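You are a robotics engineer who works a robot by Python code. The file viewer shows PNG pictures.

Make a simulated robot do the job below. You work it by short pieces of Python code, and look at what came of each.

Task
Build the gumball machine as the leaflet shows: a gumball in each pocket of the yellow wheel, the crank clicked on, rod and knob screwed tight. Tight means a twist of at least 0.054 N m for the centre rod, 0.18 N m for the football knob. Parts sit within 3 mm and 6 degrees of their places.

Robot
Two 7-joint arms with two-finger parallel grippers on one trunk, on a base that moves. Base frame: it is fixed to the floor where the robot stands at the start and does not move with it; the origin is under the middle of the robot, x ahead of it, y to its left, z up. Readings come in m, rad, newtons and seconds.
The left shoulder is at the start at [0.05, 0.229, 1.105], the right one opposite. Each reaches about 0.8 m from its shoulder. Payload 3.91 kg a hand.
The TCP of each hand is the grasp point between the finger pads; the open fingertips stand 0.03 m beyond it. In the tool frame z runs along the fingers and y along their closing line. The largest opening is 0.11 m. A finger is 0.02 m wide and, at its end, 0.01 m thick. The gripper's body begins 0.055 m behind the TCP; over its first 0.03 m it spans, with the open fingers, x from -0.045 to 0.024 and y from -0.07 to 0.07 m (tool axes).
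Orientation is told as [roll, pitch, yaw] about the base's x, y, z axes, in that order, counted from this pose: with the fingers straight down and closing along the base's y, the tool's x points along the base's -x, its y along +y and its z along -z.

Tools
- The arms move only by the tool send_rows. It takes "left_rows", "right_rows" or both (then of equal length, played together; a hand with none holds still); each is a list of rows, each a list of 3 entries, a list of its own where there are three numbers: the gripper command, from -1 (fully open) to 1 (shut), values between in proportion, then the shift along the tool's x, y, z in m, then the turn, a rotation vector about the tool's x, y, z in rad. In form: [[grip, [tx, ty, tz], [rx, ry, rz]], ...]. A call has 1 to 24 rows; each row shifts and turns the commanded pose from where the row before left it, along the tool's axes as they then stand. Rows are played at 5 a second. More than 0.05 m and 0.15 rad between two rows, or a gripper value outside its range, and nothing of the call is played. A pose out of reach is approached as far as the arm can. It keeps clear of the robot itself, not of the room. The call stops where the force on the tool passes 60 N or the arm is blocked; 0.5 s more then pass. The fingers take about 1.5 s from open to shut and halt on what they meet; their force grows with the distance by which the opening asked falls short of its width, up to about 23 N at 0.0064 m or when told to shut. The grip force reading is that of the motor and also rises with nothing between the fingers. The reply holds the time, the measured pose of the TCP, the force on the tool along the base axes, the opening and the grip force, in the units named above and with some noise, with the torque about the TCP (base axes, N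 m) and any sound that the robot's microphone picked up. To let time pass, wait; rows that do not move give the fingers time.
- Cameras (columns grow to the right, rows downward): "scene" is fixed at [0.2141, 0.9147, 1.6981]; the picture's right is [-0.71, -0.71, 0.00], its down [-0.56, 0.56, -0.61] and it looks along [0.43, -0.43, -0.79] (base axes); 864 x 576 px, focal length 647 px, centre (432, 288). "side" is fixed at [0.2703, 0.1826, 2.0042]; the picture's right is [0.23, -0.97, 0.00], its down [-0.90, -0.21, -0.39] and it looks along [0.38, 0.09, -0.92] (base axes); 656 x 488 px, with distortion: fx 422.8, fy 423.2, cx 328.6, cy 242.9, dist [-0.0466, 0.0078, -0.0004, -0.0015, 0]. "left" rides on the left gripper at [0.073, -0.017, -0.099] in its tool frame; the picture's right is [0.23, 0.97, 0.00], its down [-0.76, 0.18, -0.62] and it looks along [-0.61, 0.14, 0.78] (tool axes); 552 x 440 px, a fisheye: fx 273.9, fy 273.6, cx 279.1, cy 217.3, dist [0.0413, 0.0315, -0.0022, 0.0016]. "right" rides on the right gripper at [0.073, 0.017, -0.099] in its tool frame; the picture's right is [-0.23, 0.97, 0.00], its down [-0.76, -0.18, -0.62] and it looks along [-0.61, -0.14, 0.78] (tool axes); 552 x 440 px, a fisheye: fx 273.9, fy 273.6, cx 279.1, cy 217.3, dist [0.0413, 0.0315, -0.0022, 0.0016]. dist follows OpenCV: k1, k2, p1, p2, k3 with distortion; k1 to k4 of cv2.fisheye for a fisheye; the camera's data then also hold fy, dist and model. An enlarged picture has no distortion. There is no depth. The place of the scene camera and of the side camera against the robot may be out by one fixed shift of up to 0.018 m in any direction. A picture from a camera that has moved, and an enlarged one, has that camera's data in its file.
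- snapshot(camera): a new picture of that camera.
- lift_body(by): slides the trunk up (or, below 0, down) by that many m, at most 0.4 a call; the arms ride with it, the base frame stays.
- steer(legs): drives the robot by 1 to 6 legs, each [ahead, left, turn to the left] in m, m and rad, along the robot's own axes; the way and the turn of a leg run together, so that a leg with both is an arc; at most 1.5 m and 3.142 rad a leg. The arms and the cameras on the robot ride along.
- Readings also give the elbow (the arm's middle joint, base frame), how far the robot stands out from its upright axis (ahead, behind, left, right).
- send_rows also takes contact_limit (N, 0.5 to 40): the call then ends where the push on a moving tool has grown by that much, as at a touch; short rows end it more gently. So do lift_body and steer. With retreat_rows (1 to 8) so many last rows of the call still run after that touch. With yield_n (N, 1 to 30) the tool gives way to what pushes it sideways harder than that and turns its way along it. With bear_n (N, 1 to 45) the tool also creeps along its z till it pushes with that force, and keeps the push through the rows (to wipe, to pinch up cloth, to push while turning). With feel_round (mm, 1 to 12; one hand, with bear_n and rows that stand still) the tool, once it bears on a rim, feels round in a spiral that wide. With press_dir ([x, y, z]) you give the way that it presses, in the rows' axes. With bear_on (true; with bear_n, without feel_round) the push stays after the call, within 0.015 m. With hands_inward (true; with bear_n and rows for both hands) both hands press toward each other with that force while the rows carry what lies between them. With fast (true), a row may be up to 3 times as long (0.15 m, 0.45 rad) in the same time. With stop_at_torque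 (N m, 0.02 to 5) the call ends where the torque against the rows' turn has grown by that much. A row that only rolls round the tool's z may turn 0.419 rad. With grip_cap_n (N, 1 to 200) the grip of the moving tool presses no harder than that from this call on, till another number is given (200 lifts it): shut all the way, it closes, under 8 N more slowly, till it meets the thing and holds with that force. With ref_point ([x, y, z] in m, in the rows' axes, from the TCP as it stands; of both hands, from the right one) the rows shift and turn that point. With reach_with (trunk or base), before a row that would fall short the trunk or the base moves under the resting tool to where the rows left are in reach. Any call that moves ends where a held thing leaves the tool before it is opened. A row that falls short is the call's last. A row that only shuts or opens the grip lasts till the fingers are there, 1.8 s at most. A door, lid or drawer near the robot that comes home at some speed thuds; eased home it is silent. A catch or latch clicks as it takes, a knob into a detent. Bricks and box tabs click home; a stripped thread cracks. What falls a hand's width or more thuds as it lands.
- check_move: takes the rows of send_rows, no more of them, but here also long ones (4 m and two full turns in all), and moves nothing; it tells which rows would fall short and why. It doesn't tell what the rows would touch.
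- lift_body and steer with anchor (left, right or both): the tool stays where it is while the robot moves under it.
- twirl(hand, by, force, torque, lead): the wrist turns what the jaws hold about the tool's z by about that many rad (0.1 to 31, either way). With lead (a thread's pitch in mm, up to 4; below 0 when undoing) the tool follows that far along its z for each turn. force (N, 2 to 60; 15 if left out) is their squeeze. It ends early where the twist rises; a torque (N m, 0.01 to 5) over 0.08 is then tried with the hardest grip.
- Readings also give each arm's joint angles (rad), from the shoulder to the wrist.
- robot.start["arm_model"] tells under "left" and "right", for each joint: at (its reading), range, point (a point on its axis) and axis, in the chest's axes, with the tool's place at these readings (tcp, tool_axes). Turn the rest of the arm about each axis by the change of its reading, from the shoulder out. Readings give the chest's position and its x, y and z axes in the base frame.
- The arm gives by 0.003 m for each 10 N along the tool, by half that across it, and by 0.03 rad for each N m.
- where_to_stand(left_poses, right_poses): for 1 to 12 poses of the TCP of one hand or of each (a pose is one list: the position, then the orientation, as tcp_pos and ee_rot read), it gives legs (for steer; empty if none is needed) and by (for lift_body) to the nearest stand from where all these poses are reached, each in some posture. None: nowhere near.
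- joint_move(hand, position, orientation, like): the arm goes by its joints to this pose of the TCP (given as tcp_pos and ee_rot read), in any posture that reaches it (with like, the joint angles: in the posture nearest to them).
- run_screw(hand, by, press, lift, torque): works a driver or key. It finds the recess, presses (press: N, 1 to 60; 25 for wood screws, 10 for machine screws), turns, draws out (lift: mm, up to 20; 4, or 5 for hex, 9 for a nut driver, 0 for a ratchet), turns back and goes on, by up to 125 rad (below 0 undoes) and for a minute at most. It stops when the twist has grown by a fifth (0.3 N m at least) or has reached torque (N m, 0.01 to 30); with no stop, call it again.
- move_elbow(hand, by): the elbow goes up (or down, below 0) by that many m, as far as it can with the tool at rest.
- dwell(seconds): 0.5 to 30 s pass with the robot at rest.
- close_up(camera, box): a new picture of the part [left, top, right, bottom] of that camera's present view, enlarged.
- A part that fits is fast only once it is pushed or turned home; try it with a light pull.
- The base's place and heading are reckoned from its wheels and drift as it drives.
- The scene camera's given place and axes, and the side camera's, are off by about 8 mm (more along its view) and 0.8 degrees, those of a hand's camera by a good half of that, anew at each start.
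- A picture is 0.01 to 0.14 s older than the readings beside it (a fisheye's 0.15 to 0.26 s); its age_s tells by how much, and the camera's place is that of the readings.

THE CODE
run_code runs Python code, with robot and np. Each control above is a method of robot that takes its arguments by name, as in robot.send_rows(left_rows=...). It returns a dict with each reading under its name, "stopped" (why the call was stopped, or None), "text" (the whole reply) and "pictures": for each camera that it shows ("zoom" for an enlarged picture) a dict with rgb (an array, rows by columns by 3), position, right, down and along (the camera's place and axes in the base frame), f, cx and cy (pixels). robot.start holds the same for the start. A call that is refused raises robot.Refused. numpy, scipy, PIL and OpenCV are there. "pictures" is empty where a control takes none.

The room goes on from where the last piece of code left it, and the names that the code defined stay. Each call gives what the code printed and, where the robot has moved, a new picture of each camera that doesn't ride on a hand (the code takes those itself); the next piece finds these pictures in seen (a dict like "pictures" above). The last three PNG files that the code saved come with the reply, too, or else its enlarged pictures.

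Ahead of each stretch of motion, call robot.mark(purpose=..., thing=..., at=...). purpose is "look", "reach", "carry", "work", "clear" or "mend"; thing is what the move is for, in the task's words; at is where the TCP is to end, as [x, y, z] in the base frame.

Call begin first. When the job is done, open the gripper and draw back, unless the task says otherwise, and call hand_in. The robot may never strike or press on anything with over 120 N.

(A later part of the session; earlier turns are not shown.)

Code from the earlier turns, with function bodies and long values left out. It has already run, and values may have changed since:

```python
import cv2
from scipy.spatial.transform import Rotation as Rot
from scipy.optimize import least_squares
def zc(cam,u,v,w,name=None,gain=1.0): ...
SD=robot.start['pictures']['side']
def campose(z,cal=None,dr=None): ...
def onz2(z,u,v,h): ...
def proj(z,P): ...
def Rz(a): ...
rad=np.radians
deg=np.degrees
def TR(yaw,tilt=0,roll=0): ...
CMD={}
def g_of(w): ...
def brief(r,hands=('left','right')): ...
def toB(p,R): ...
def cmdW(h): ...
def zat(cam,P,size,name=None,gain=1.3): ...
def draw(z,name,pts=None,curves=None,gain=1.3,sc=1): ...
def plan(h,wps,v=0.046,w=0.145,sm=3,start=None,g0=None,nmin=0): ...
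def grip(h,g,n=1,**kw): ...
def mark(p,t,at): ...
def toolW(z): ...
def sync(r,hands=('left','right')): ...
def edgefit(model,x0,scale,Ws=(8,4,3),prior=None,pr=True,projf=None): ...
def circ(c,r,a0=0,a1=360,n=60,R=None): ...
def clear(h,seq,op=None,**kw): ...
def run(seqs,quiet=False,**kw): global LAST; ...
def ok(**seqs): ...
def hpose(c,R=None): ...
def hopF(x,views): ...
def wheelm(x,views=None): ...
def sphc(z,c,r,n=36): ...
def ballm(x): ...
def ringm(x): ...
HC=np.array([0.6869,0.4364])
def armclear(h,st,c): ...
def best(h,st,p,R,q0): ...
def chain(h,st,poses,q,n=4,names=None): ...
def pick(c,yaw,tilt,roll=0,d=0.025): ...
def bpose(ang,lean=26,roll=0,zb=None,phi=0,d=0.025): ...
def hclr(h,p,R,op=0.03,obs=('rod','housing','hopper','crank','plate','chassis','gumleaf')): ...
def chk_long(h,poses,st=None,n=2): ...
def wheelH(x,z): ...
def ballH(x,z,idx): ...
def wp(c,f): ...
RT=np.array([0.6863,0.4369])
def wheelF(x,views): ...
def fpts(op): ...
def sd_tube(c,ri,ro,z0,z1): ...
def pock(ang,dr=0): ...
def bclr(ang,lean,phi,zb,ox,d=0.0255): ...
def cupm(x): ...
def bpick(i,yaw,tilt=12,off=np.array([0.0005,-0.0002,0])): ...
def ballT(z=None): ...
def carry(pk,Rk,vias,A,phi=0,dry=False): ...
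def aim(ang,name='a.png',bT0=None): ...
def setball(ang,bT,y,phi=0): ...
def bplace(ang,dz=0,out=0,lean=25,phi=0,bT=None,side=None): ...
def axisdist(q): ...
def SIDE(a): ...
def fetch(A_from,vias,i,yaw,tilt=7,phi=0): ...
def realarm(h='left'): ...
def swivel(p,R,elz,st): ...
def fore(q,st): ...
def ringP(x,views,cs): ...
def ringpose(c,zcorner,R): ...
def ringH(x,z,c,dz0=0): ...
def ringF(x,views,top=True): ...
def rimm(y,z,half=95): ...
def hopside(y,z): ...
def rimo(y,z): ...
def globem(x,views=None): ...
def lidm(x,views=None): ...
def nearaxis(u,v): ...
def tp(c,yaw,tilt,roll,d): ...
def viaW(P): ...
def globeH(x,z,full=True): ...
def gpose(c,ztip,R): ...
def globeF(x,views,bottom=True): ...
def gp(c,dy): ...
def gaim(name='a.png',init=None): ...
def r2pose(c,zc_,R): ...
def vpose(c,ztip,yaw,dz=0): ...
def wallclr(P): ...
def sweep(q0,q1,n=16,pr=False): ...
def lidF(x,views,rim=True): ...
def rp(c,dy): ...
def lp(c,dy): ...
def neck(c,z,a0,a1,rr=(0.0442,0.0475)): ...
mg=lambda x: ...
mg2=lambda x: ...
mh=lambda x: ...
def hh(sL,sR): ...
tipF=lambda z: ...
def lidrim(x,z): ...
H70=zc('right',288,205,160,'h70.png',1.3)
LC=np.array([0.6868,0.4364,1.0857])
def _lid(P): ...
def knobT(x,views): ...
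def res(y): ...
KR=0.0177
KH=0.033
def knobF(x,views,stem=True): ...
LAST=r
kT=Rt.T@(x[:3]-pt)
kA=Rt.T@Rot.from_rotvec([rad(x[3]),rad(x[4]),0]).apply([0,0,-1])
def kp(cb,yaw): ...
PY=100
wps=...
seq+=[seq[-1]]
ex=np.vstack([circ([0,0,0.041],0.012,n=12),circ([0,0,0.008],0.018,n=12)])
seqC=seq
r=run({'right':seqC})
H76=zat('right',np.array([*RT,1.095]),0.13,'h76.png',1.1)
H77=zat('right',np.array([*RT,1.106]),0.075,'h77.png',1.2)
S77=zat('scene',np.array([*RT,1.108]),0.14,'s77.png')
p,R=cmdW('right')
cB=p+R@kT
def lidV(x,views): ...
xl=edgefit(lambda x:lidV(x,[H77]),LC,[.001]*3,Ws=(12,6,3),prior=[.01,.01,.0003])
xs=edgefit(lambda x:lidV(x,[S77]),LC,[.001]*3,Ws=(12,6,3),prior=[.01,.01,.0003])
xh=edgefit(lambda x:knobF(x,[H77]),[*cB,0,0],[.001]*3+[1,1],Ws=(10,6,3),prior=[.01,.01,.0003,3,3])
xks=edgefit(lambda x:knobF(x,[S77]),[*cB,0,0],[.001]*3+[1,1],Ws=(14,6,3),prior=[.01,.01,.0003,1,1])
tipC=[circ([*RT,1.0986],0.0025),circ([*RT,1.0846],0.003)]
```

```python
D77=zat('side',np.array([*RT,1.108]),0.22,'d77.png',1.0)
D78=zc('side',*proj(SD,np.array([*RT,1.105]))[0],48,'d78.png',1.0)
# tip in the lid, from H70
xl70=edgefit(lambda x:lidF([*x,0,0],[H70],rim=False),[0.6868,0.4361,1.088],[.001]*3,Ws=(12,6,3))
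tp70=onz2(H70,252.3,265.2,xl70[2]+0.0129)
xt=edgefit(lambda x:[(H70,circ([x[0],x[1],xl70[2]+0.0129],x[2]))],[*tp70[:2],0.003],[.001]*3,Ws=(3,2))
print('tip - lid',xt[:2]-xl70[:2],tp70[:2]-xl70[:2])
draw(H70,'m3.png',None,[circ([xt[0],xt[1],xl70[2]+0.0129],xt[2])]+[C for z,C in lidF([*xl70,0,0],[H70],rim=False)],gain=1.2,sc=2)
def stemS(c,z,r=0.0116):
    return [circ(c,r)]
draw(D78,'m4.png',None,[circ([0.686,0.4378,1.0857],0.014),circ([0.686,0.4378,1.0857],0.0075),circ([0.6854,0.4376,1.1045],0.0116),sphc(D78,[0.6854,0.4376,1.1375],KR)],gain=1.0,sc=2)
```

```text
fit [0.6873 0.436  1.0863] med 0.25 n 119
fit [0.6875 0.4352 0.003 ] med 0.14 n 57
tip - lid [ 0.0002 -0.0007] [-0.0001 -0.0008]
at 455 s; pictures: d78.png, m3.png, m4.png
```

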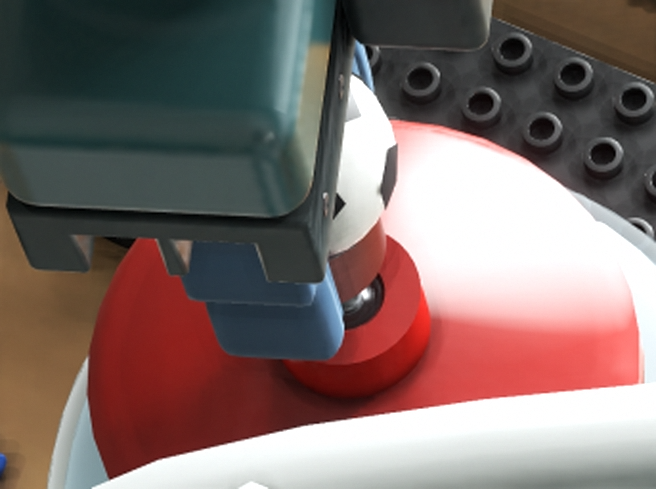

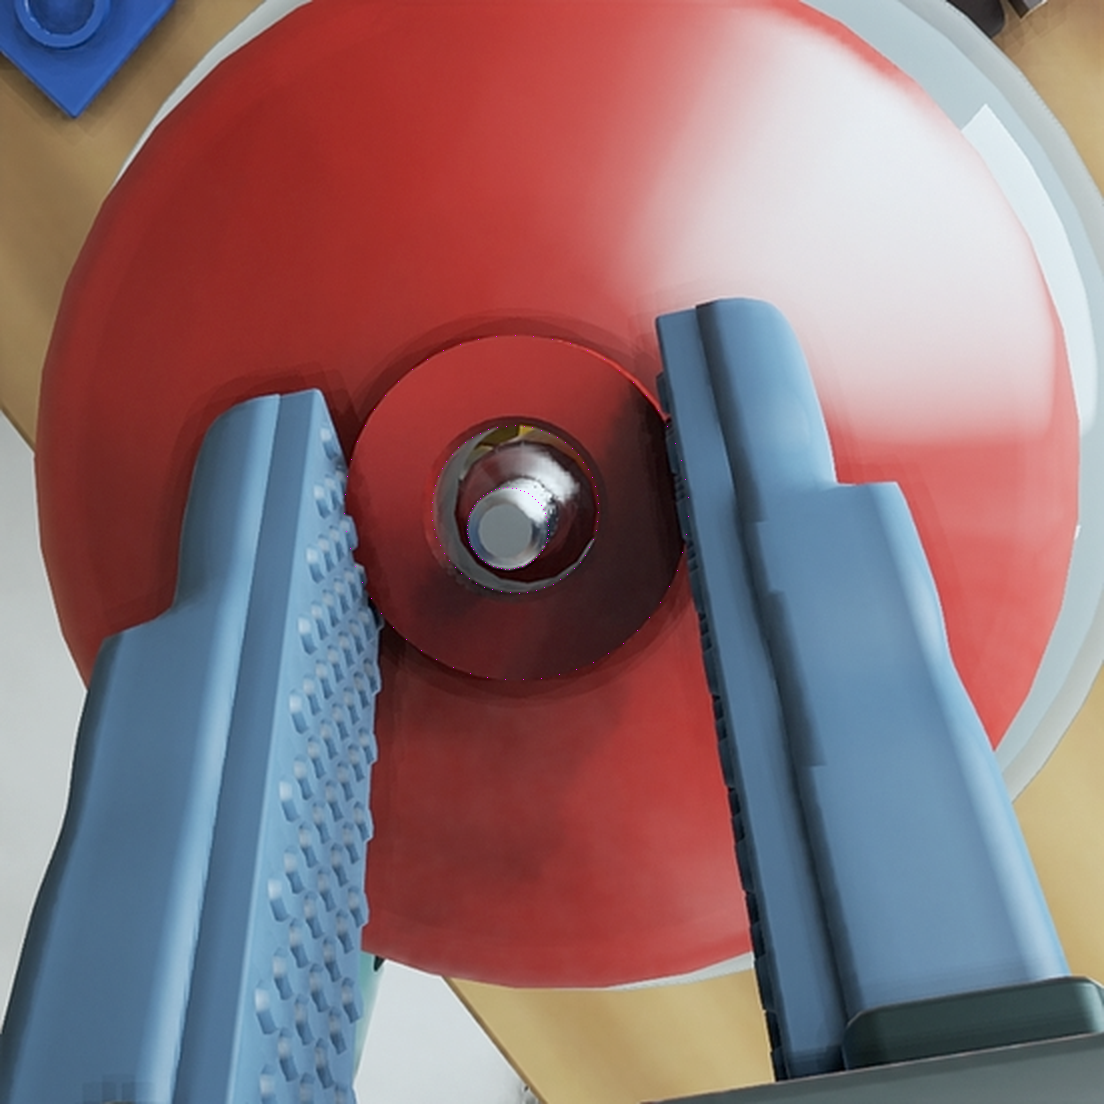

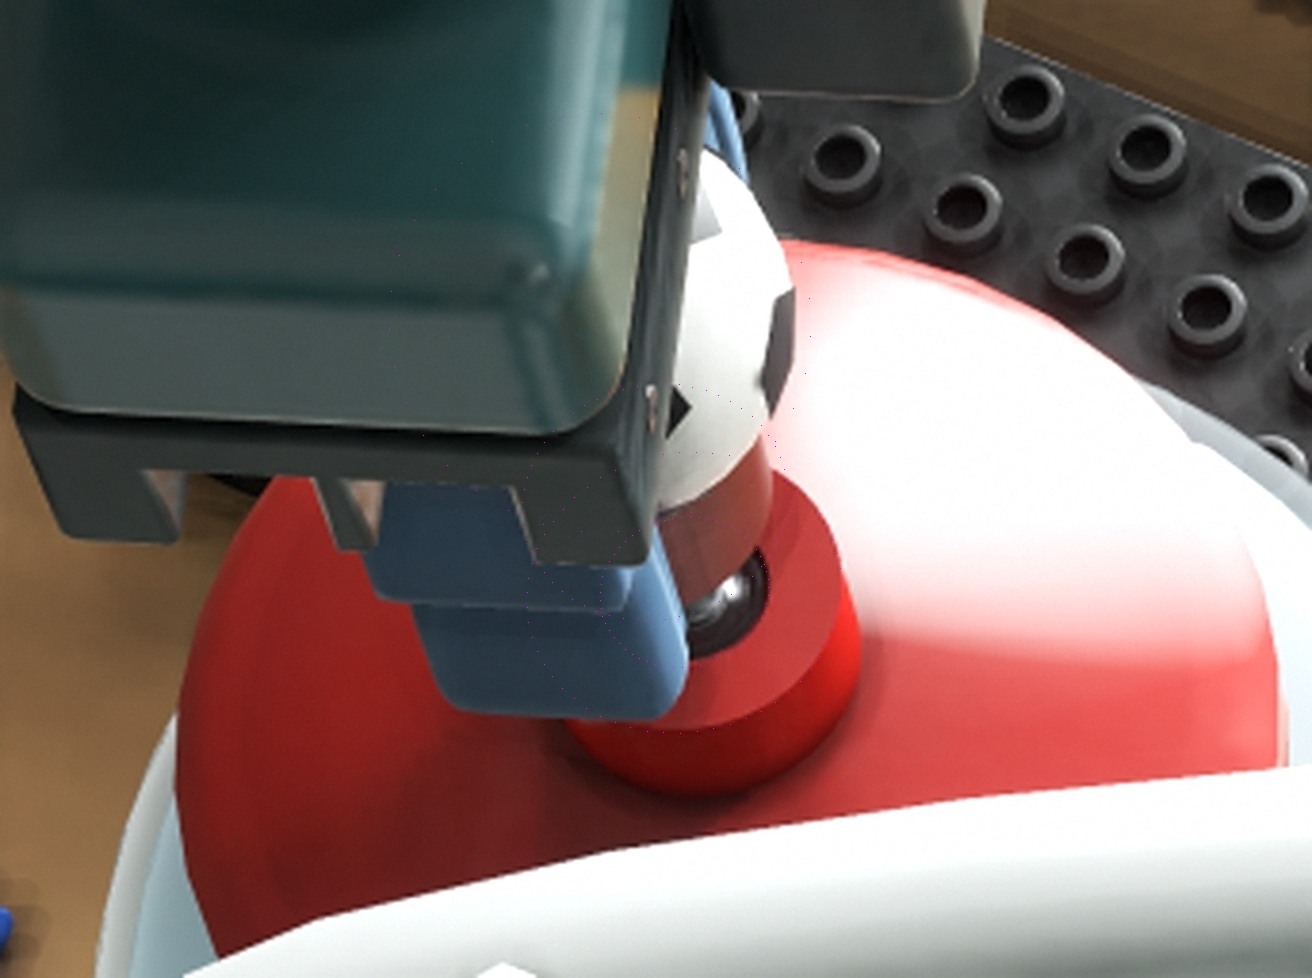

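```python
def fitc(z,pts,h,r):
    P=np.array([onz2(z,u/2-0.25,v/2-0.25,h) for u,v in pts])
    s=least_squares(lambda c:np.hypot(P[:,0]-c[0],P[:,1]-c[1])-r,[0.686,0.4378],x_scale=.001); return np.array([*s.x,h]),s.fun.round(4)
cb,e=fitc(D78,[(778,468),(822,520),(842,590),(820,672),(770,712),(700,731)],1.0857,0.014); print(cb,e)
cf,e=fitc(D78,[(773,490),(762,540),(720,585),(686,603)],1.105,0.0116); print(cf,e)
xb=edgefit(lambda x:[(D78,sphc(D78,[x[0],x[1],1.138],KR,n=90)[[i for i,q in enumerate(proj(D78,sphc(D78,[0.6854,0.4376,1.138],KR,n=90))) if q[0]>340]])],cf[:2],[.001]*2,Ws=(14,6,3))
# rays, each taken relative to the lid as the same view sees it
A=np.zeros((3,3));b=np.zeros(3);rs=[]
for z,foot,lid,wt in ((H77,np.array([0.6849,0.4393,1.107]),xl,2),(S77,np.array([0.6836,0.4398,1.1068]),xs,1),(D78,cf,cb,0.7)):
    d=foot-campose(z)[0]; d/=np.linalg.norm(d); o=foot-lid; M=np.eye(3)-np.outer(d,d); A+=wt*M; b+=wt*M@o; rs.append((o,M))
f=np.linalg.solve(A,b); print('foot - lid',f,[np.linalg.norm(M@(f-o)).round(4) for o,M in rs])
```

```text
[0.6859 0.4373 1.0857] [ 0.0005 -0.0004 -0.0003  0.0004  0.0002 -0.0002]
[0.6856 0.4388 1.105 ] [-0.0001  0.0001 -0.     -0.    ]
fit [0.6853 0.4389] med 0.2 n 35
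foot - lid [-0.0013  0.0007  0.0205] [np.float64(0.0004), np.float64(0.0007), np.float64(0.0005)]
at 455 s; pictures: none, as the robot has not moved
```

```python
p,R=cmdW('right')
seq=plan('right',[(p+[0.0012,-0.0014,-0.0045],R,None,0.0016)],sm=1); seq+=[seq[-1]]
r=run({'right':seq},contact_limit=3); sync(r,['right'])
def kmeas(tag):
    H=zat('right',np.array([*RT,1.102]),0.075,f'h{tag}.png',1.2); S=zat('scene',np.array([*RT,1.104]),0.14,f's{tag}.png')
    p,R=cmdW('right'); cB=p+R@kT
    xl=edgefit(lambda x:lidV(x,[H])[:1],[0.6861,0.4384,1.0857],[.001]*3,Ws=(14,6,3),prior=[.01,.01,.0003])
    xs=edgefit(lambda x:lidV(x,[S])[:1],[0.686,0.4378,1.0857],[.001]*3,Ws=(6,3),prior=[.01,.01,.0003])
    pt,Rt=toolW(H)
    xh=edgefit(lambda x:knobF(x,[H]),[*(pt+Rt@kT),0,0],[.001]*3+[1,1],Ws=(10,6,3),prior=[.01,.01,.0003,3,3])
    xks=edgefit(lambda x:knobF(x,[S]),[*(cB+[-0.0015,0.0012,0]),0,0],[.001]*3+[1,1],Ws=(14,6,3),prior=[.01,.01,.0003,1,1])
    A=np.zeros((3,3));b=np.zeros(3);rs=[]
    for z,xx,lid in ((H,xh,xl),(S,xks,xs)):
        foot=xx[:3]+Rot.from_rotvec([rad(xx[3]),rad(xx[4]),0]).apply([0,0,-KH]); print('  rel',foot-lid)
        d=foot-campose(z)[0]; d/=np.linalg.norm(d); o=foot-lid; M=np.eye(3)-np.outer(d,d); A+=M; b+=M@o; rs.append((o,M))
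    f=np.linalg.solve(A,b); print('foot - lid',f,[round(float(np.linalg.norm(M@(f-o))),4) for o,M in rs],'cmd foot z',(cB+R@kA*KH)[2])
    return H,S
H79,S79=kmeas(79)
```

```text
t 455.7 stopped: None
  right W [0.686  0.4378 1.1448] F [-0.5, -0.6, -0.5] T [0.02, -0.01, 0.01] open 0.0344 gf 22.6  dcmd mm [-0.6 -0.4  1.6] rot [0.001 0.    0.001]
     q [1.901, -0.332, -1.44, 1.203, -1.285, 1.698, -0.175] elb [0.6653, 0.1328, 1.2907]
  TEXT: right joints allow a turn about the tool's z of: [3.316, -2.793] | stops so far: 1
fit [0.6865 0.4364 1.0857] med 0.12 n 53
fit [0.686  0.4378 1.0857] med 0.05 n 53
fit [ 0.6864  0.4365  1.138  -0.4884 -0.002 ] med 0.33 n 86
fit [ 0.6843  0.4384  1.1373 -0.8502 -0.2536] med 0.47 n 85
  rel [-0.0001 -0.0002  0.0193]
  rel [-0.0015  0.0002  0.0186]
foot - lid [-0.0001 -0.0015  0.0168] [0.0001, 0.0001] cmd foot z 1.1042669010990767
at 456 s; pictures: scene, side, h79.png, s79.png
```

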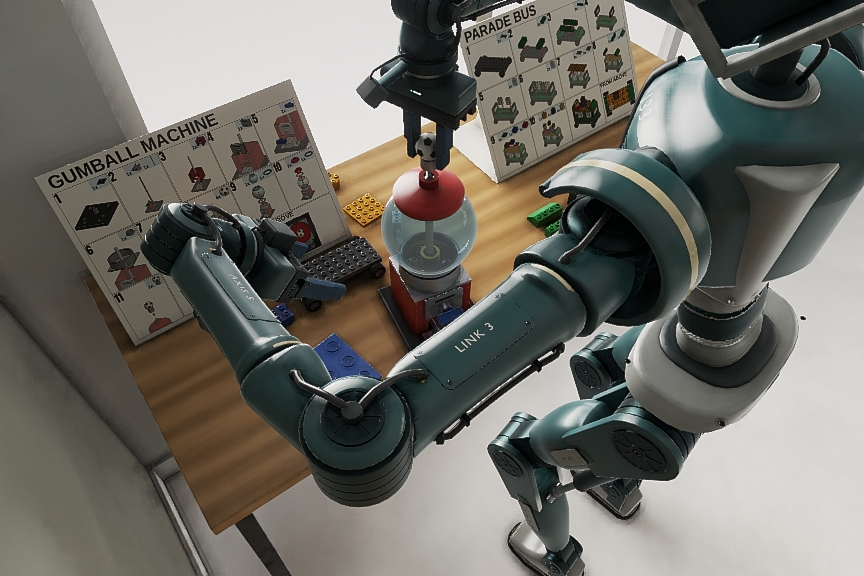

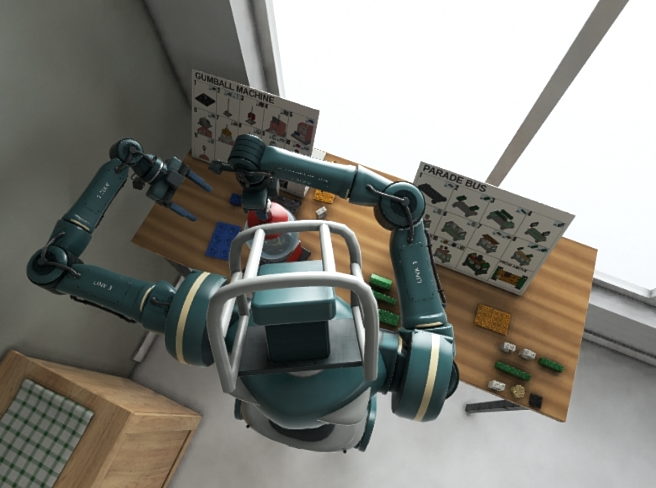

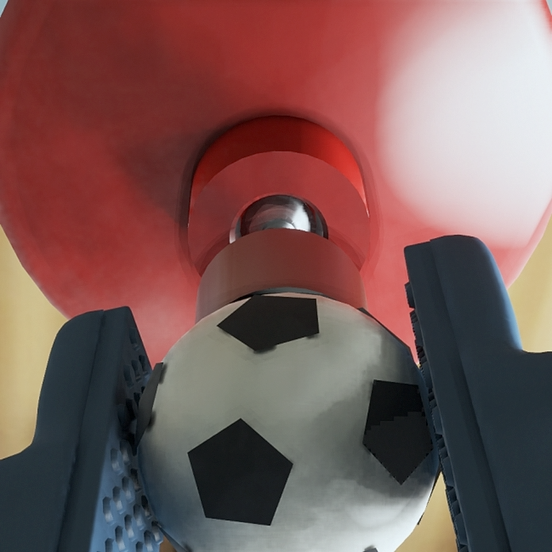

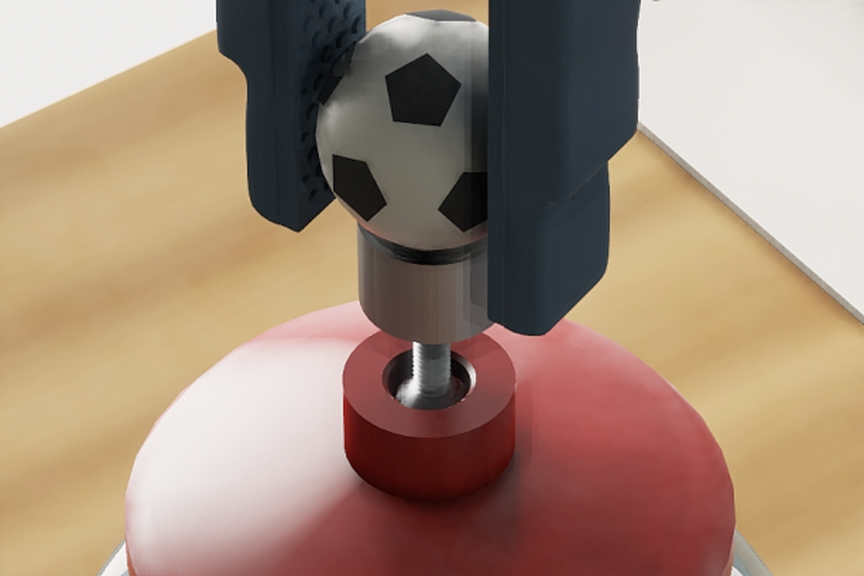

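```python
p,R=cmdW('right')
seq=plan('right',[(p+[0.0003,0,-0.003],R,None,0.0015),(p+[0.0003,0,-0.0175],R,None,0.0011)],sm=1)
r=run({'right':seq},contact_limit=3); sync(r,['right'])
H80,S80=kmeas(80)
```

```text
t 459.1 stopped: stopped in row 14 (right hand): the force on the tool changed by as much as was asked; the commanded pose now lies on the row's line, as far along as the tool got
  right W [0.686  0.4368 1.1311] F [-0.6, 0.5, 0.2] T [-0.02, 0.0, 0.0] open 0.0344 gf 23.1  dcmd mm [-0.4 -0.5  3.4] rot [ 0. -0.  0.]
     q [1.88, -0.328, -1.461, 1.22, -1.299, 1.676, -0.168] elb [0.6649, 0.1302, 1.2826]
  TEXT: right joints allow a turn about the tool's z of: [3.316, -2.793] | stops so far: 1 | stopped in row 14 (right hand): the force on the tool changed by as much as was asked; the commanded pose now lies on the row's line, as far along as the tool got
fit [0.6879 0.4412 1.0857] med 0.65 n 53
fit [0.6861 0.4377 1.0857] med 0.1 n 50
fit [ 0.6871  0.4361  1.1246 -0.4008  0.1023] med 0.5 n 105
fit [ 0.6846  0.4387  1.124  -0.5422  0.1061] med 0.36 n 87
  rel [-0.0009 -0.0053  0.0059]
  rel [-0.0015  0.0007  0.0053]
foot - lid [-0.0003 -0.0032  0.0043] [0.0026, 0.0026] cmd foot z 1.0909826197714159
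at 459 s; pictures: scene, side, h80.png, s80.png
```

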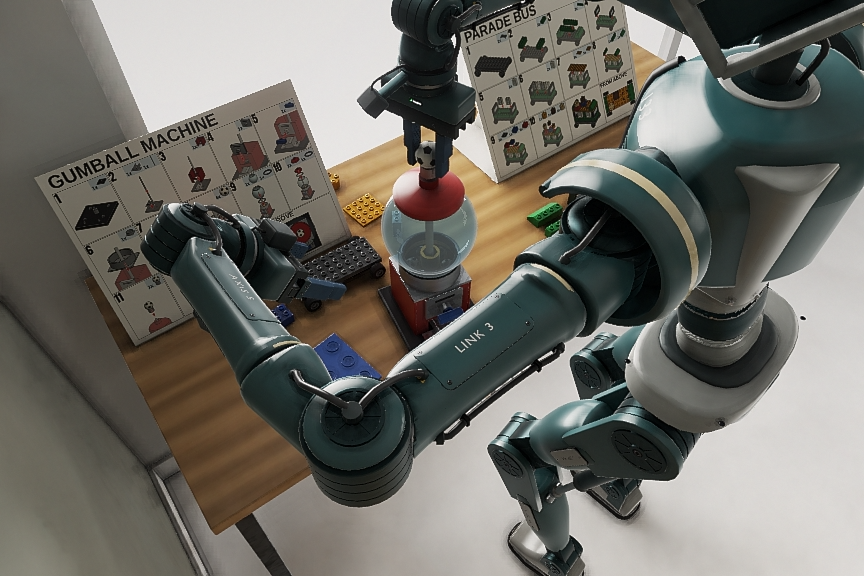

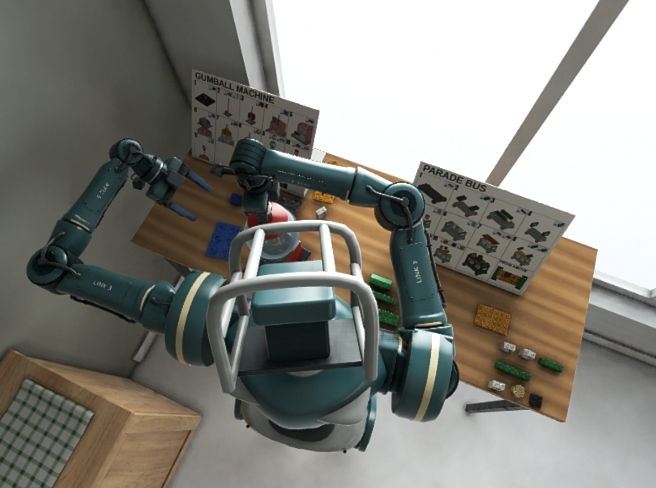

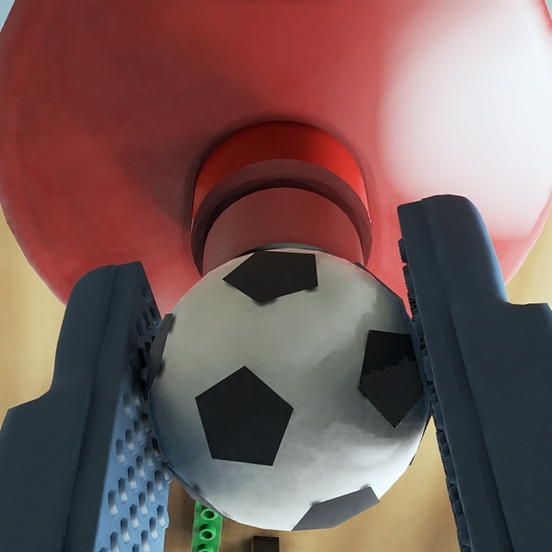

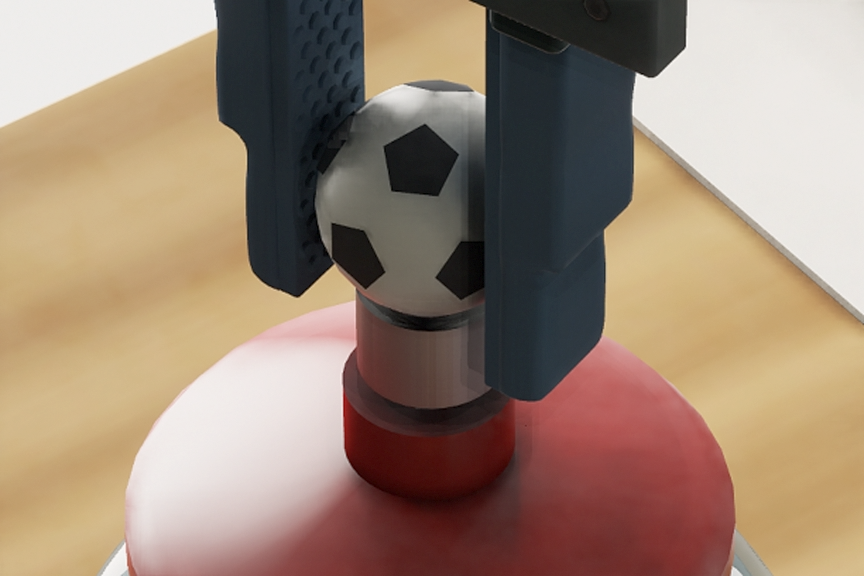

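```python
B80=zat('scene',np.array([*HC[:2],0.80]),0.26,'b80.png',1.6)
mark('work','football knob',cmdW('right')[0]-[0,0,0.004])
r=robot.twirl(hand='right',by=9.4,force=12,torque=0.06,lead=1.0); LAST=r; sync(r,['right']); brief(r,['right'])
print(r['text'][-700:])
S81=zat('scene',np.array([*RT,1.104]),0.14,'s81.png')
H81=zat('right',np.array([*RT,1.102]),0.075,'h81.png',1.2)
B81=zat('scene',np.array([*HC[:2],0.80]),0.26,'b81.png',1.6)
```

```text
t 497.9 stopped: None
  right W [0.6869 0.4349 1.1315] F [0.5, -0.1, -0.2] T [-0.01, -0.03, 0.0] open 0.0537 gf 0.0  dcmd mm [ 0.  -0.  -0.6] rot [-0.002 -0.001 -0.001]
     q [1.868, -0.323, -1.45, 1.223, -1.302, 1.686, -0.188] elb [0.6672, 0.1297, 1.2812]
  TEXT: stops so far: 1 | fingers rolled: 9.407 | strokes: 5
2, -0.838, 1.541, 1.578]
left_elbow: [0.4198, 0.779, 1.1977]
right_tcp_pos: [0.6847, 0.4263, 1.1313]
right_ee_rot: [-0.011, 0.001, -1.381]
right_wrist_force: [0.5, -0.1, -0.2]
right_mean force: [0.13, 0.14, 0.0]
right_wrist_torque: [-0.01, -0.03, 0.0]
right_opening: 0.0537
right_grip_force: 0.0
right_joint angles: [1.868, -0.323, -1.45, 1.223, -1.302, 1.686, -0.188]
right_elbow: [0.6672, 0.1297, 1.2812]
trunk travel left (down, up): [-0.415, 0.088]
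robot x, y, heading: [0.3452, 0.2414, -0.008]
stands out: [0.422, 0.295, 0.597, 0.295]
chest position: [0.3443, 0.2421, 1.1957]
chest axes: [[1.0, -0.0061, 0.0], [0.0061, 1.0, 0.0], [0.0, 0.0, 1.0]]
stops so far: 1
fingers rolled: 9.407
strokes: 5
at 498 s; pictures: scene, side, s81.png, h81.png, b81.png
```

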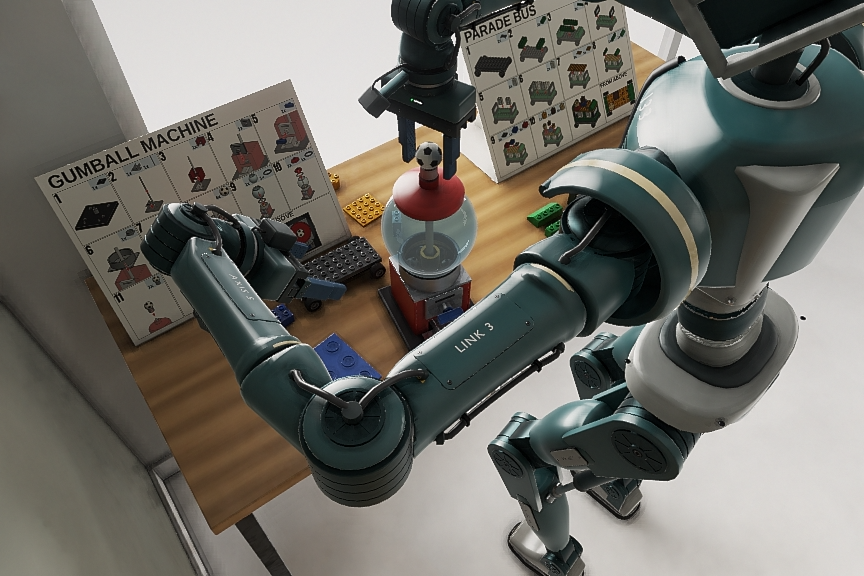

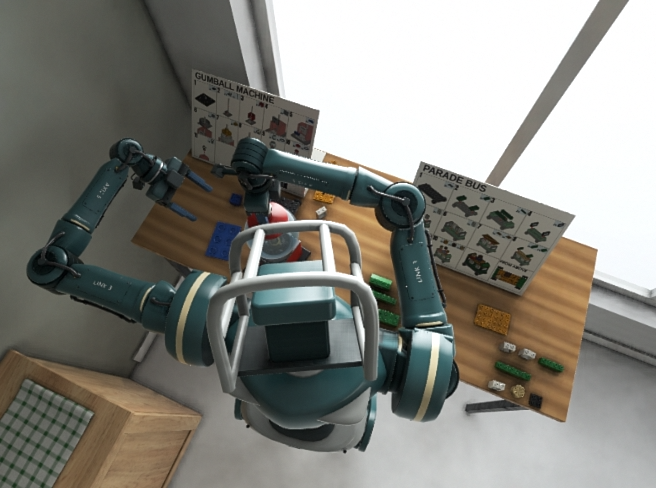

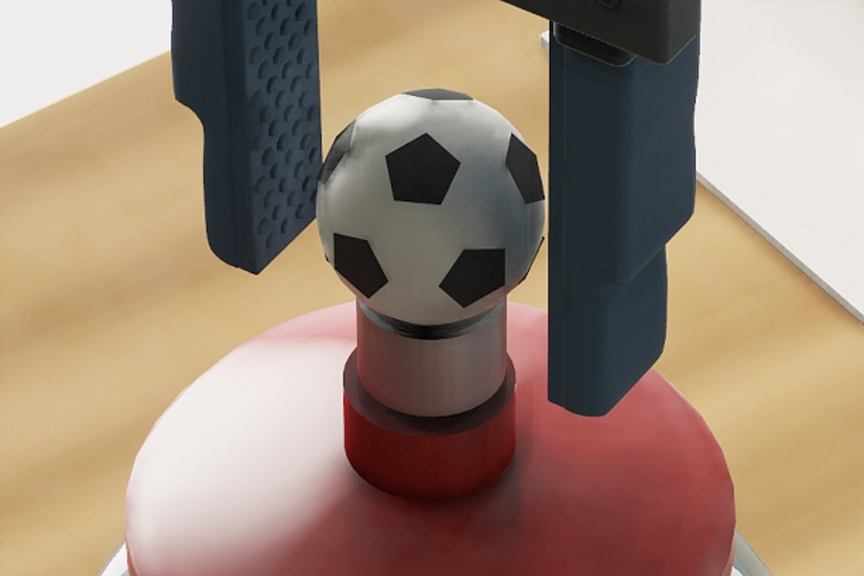

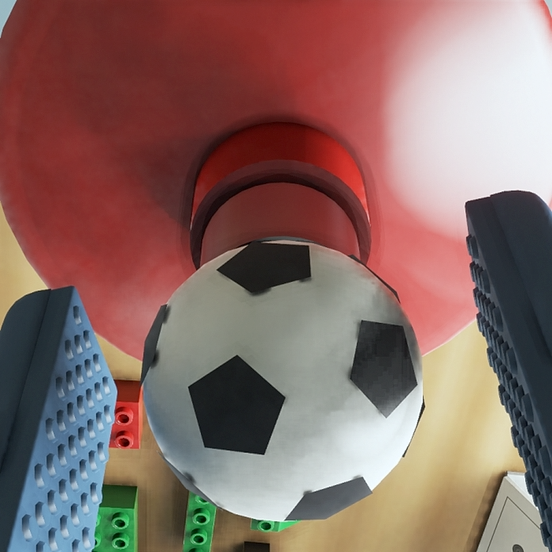

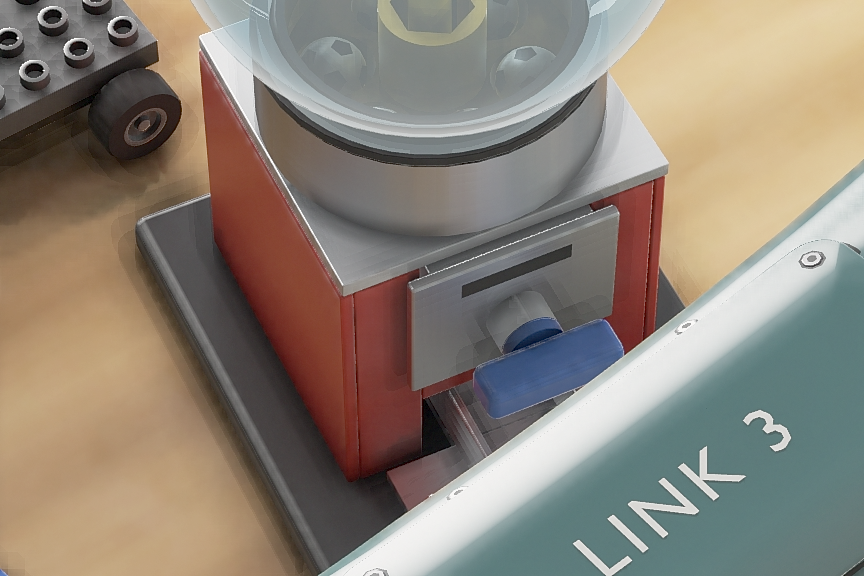

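```python
def kin(H):
    pt,Rt=toolW(H)
    x=edgefit(lambda x:knobF(x,[H]),[*(pt+Rt@(kT+[0,0,0.002])),0,0],[.001]*3+[1,1],Ws=(14,8,3),prior=[.01,.01,.003,2,2])
    k=Rt.T@(x[:3]-pt); print('ball in tool',k); return k
for H in (H80,H81): kin(H)
def shift(a,b,box):
    f=lambda z:cv2.cvtColor(z['rgb'][box[1]:box[3],box[0]:box[2]],cv2.COLOR_RGB2GRAY).astype(np.float32)
    A,B=f(a),f(b); return np.round(cv2.phaseCorrelate(A,B,cv2.createHanningWindow(A.shape[::-1],cv2.CV_32F))[0],2)
for nm,box in (('plate corner',(100,170,220,300)),('coin plate',(400,200,640,420)),('wheel',(280,10,590,110))): print(nm,shift(B80,B81,box))
print('lid',shift(S80,S81,(110,380,330,570)))
```

```text
fit [ 0.6872  0.436   1.1243 -0.3281  0.2126] med 0.52 n 105
ball in tool [-0.0009  0.0001  0.0082]
fit [ 0.6865  0.4362  1.1233 -0.2343  0.047 ] med 0.27 n 103
ball in tool [0.0011 0.0001 0.0093]
plate corner [0.06 0.62]
coin plate [0.02 0.44]
wheel [0.01 0.06]
lid [ 0.9  -0.01]
at 498 s; pictures: none, as the robot has not moved
```

```python
r=robot.twirl(hand='right',by=22,force=12,torque=0.06,lead=1.0); LAST=r; sync(r,['right']); brief(r,['right'])
print(r['text'][-300:])
S82=zat('scene',np.array([*RT,1.104]),0.14,'s82.png')
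H82=zat('right',np.array([*RT,1.102]),0.075,'h82.png',1.2)
B82=zat('scene',np.array([*HC[:2],0.80]),0.26,'b82.png',1.6)
kin(H82)
for nm,box in (('plate corner',(100,170,228,298)),('coin plate',(400,200,656,456)),('wheel',(280,0,536,128))): print(nm,shift(B80,B82,box))
```

```text
t 561.9 stopped: the twist at the wrist rose to the torque asked for
  right W [0.6857 0.4348 1.1287] F [-1.0, 1.0, 0.5] T [0.0, 0.0, -0.01] open 0.0537 gf 0.1  dcmd mm [-0.7 -0.1 -0.7] rot [ 0.001 -0.     0.   ]
     q [1.955, -0.307, -1.552, 1.241, -1.18, 1.581, 1.288] elb [0.6633, 0.1263, 1.3037]
  TEXT: stops so far: 1 | fingers rolled: 14.678 | strokes: 7 | stopped: the twist at the wrist rose to the torque asked for
y, heading: [0.3452, 0.2414, -0.008]
stands out: [0.441, 0.295, 0.597, 0.295]
chest position: [0.3443, 0.2421, 1.1957]
chest axes: [[1.0, -0.0061, 0.0], [0.0061, 1.0, 0.0], [0.0, 0.0, 1.0]]
stops so far: 1
fingers rolled: 14.678
strokes: 7
stopped: the twist at the wrist rose to the torque asked for
fit [0.6883 0.4355 1.1209 0.1229 0.4601] med 0.27 n 105
ball in tool [0.0014 0.0002 0.009 ]
plate corner [0.13 0.05]
coin plate [-0.04 -0.07]
wheel [-0.04  0.1 ]
at 562 s; pictures: scene, side, s82.png, h82.png, b82.png
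```

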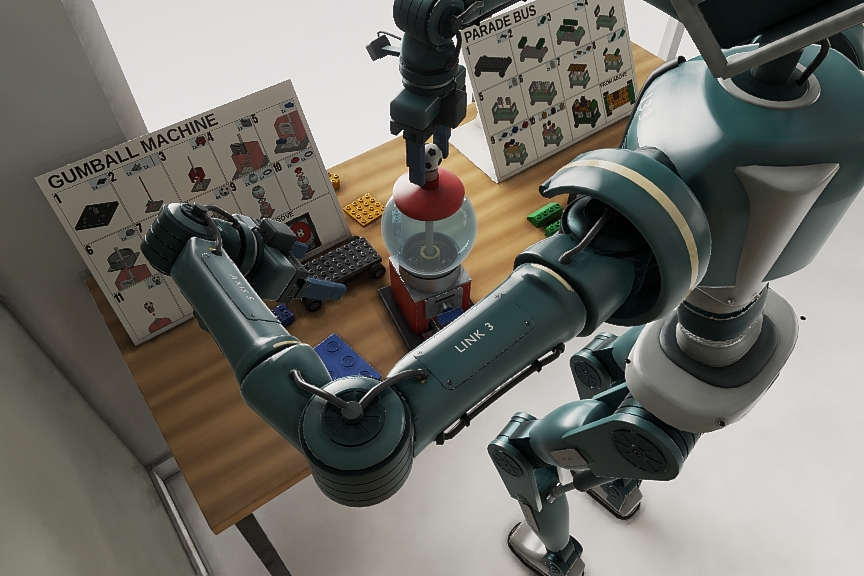

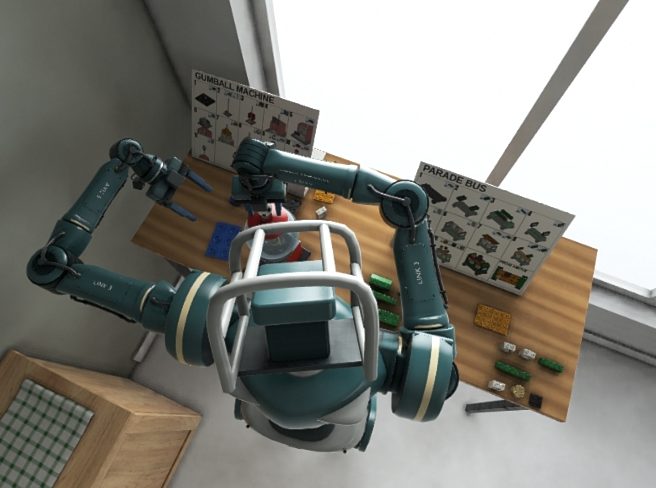

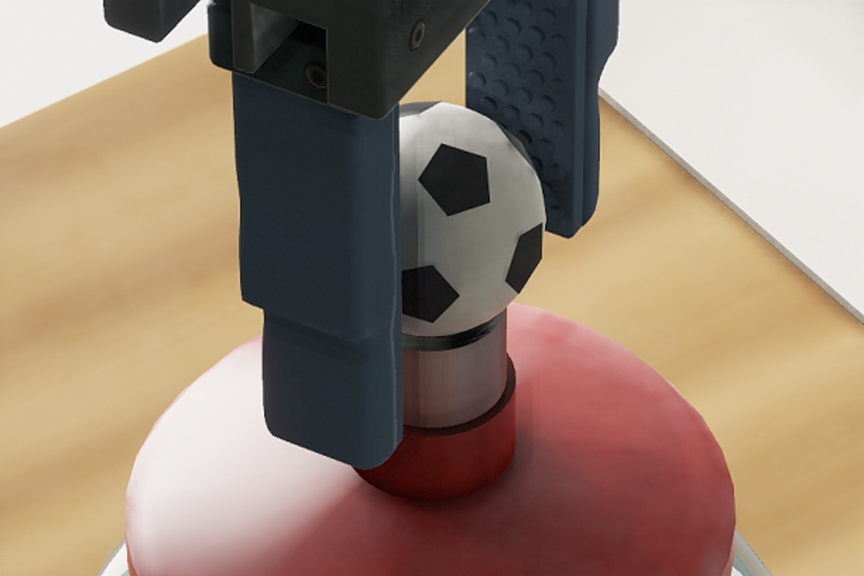

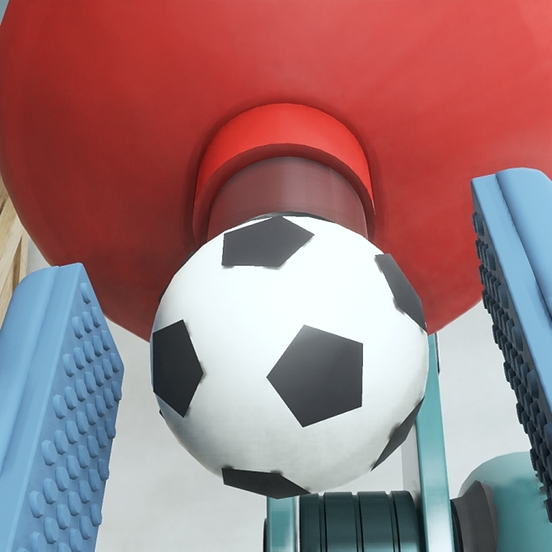

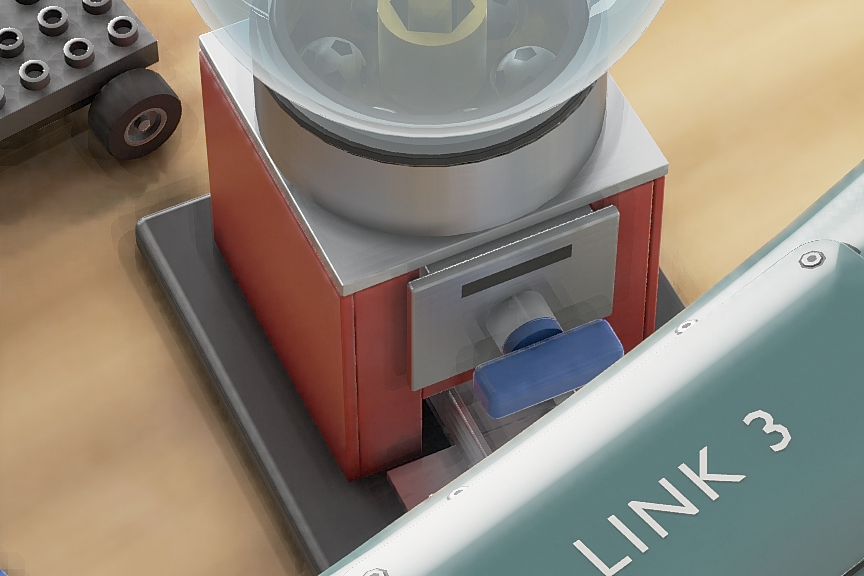

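```python
z=robot.snapshot(camera='side'); print([k for k in z if k!='pictures'])
def tq(n=12):
    L=[robot.snapshot(camera='side') for i in range(n)]
    if 'right_wrist_torque' not in L[0]: return None
    T=np.array([l['right_wrist_torque'] for l in L]); F=np.array([l['right_wrist_force'] for l in L]); return T.mean(0).round(3),T.std(0).round(3),F.mean(0).round(2)
print(tq())
```

```text
['stopped', 'text', 'taken']
None
at 562 s; pictures: none, as the robot has not moved
```

```python
p,R=cmdW('right')
p1=p+R@np.array([0.0011,0.0001,0])
pb,Rb=toB(p1,R)
mark('work','football knob',p1)
r=run({'right':[(pb,Rb,g_of(0.044)),(pb,Rb,1)]},grip_cap_n=200)
r=grip('right',1) if LAST['right_grip_force']<20 else r
def turnK(a,n,**kw):
    p0,R0=CMD['right'][:2]
    r=run({'right':[(p0,R0@Rz(a*(i+1)/n),1) for i in range(n)]},**kw); return r
r=turnK(0.2,8,stop_at_torque=0.22)
B83=zat('scene',np.array([*HC[:2],0.80]),0.26,'b83.png',1.6)
H83=zat('right',np.array([*RT,1.102]),0.075,'h83.png',1.2)
for nm,box in (('plate corner',(100,170,228,298)),('coin plate',(400,200,656,456)),('wheel',(280,0,536,128))): print(nm,shift(B80,B83,box))
print(r['text'][-200:])
```

```text
t 562.6 stopped: None
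  right W [0.6886 0.4353 1.1296] F [-0.5, 1.4, 0.7] T [-0.04, 0.05, -0.01] open 0.0346 gf 23.2  dcmd mm [1.1 0.2 0.2] rot [ 0.001 -0.     0.   ]
     q [1.953, -0.307, -1.552, 1.234, -1.182, 1.583, 1.283] elb [0.6633, 0.1263, 1.3037]
  TEXT: right joints allow a turn about the tool's z of: [1.745, -4.189] | stops so far: 1
t 564.5 stopped: None
  right W [0.6887 0.4352 1.1295] F [0.4, -0.3, 0.7] T [0.0, -0.03, 0.04] open 0.0344 gf 23.1  dcmd mm [1.2 0.1 0.1] rot [ 0.003 -0.001  0.008]
     q [1.969, -0.305, -1.567, 1.237, -1.162, 1.567, 1.471] elb [0.6593, 0.1237, 1.3064]
  TEXT: right joints allow a turn about the tool's z of: [1.571, -4.538] | stops so far: 1
plate corner [0.12 0.05]
coin plate [-0.02 -0.05]
wheel [0.06 0.13]
ading: [0.3452, 0.2414, -0.008]
stands out: [0.443, 0.295, 0.597, 0.295]
chest position: [0.3443, 0.2421, 1.1957]
chest axes: [[1.0, -0.0061, 0.0], [0.0061, 1.0, 0.0], [0.0, 0.0, 1.0]]
stops so far: 1
at 564 s; pictures: scene, side, b83.png, h83.png
```

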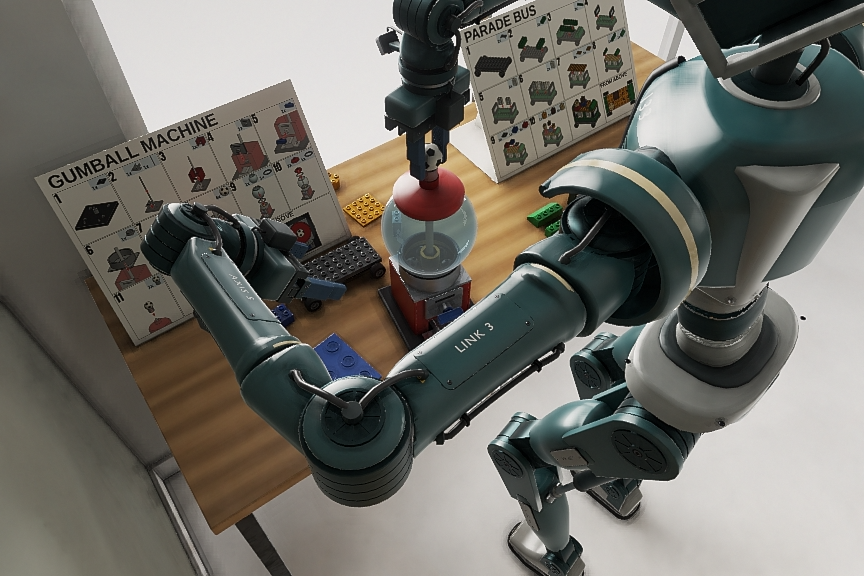

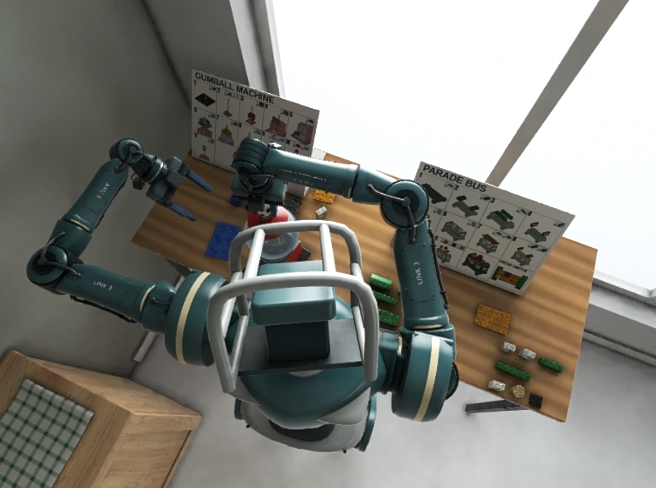

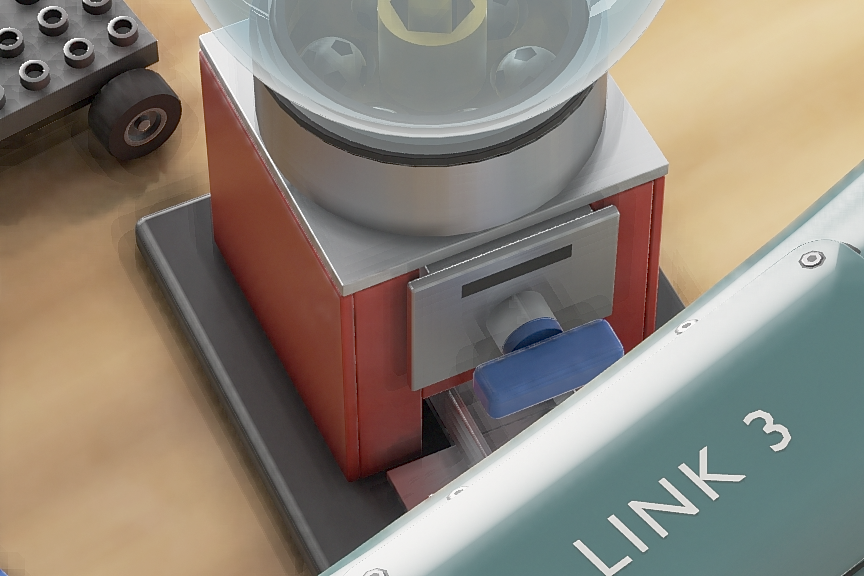

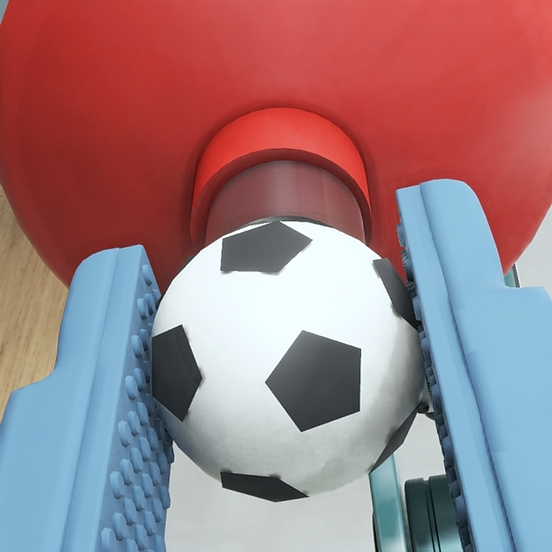

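```python
r=turnK(0.35,12,stop_at_torque=0.2)
B84=zat('scene',np.array([*HC[:2],0.80]),0.26,'b84.png',1.6)
H84=zat('right',np.array([*RT,1.102]),0.075,'h84.png',1.2)
for nm,box in (('plate corner',(100,170,228,298)),('coin plate',(400,200,656,456)),('wheel',(280,0,536,128))): print(nm,shift(B80,B84,box))
print(r['text'][-200:])
```

```text
t 567.1 stopped: None
  right W [0.6885 0.4353 1.1295] F [0.8, -0.7, -3.2] T [0.13, -0.05, 0.12] open 0.0344 gf 22.9  dcmd mm [1.  0.2 0.1] rot [0.006 0.003 0.011]
     q [1.997, -0.305, -1.597, 1.237, -1.121, 1.539, 1.806] elb [0.6578, 0.1231, 1.315]
  TEXT: right joints allow a turn about the tool's z of: [1.222, -4.887] | stops so far: 1
plate corner [0.12 0.06]
coin plate [-0.17  0.02]
wheel [-0.06  0.2 ]
, 0.2414, -0.008]
stands out: [0.435, 0.295, 0.597, 0.295]
chest position: [0.3443, 0.2419, 1.1956]
chest axes: [[1.0, -0.0061, -0.0001], [0.0061, 1.0, 0.0002], [0.0001, -0.0002, 1.0]]
stops so far: 1
at 567 s; pictures: scene, side, b84.png, h84.png
```

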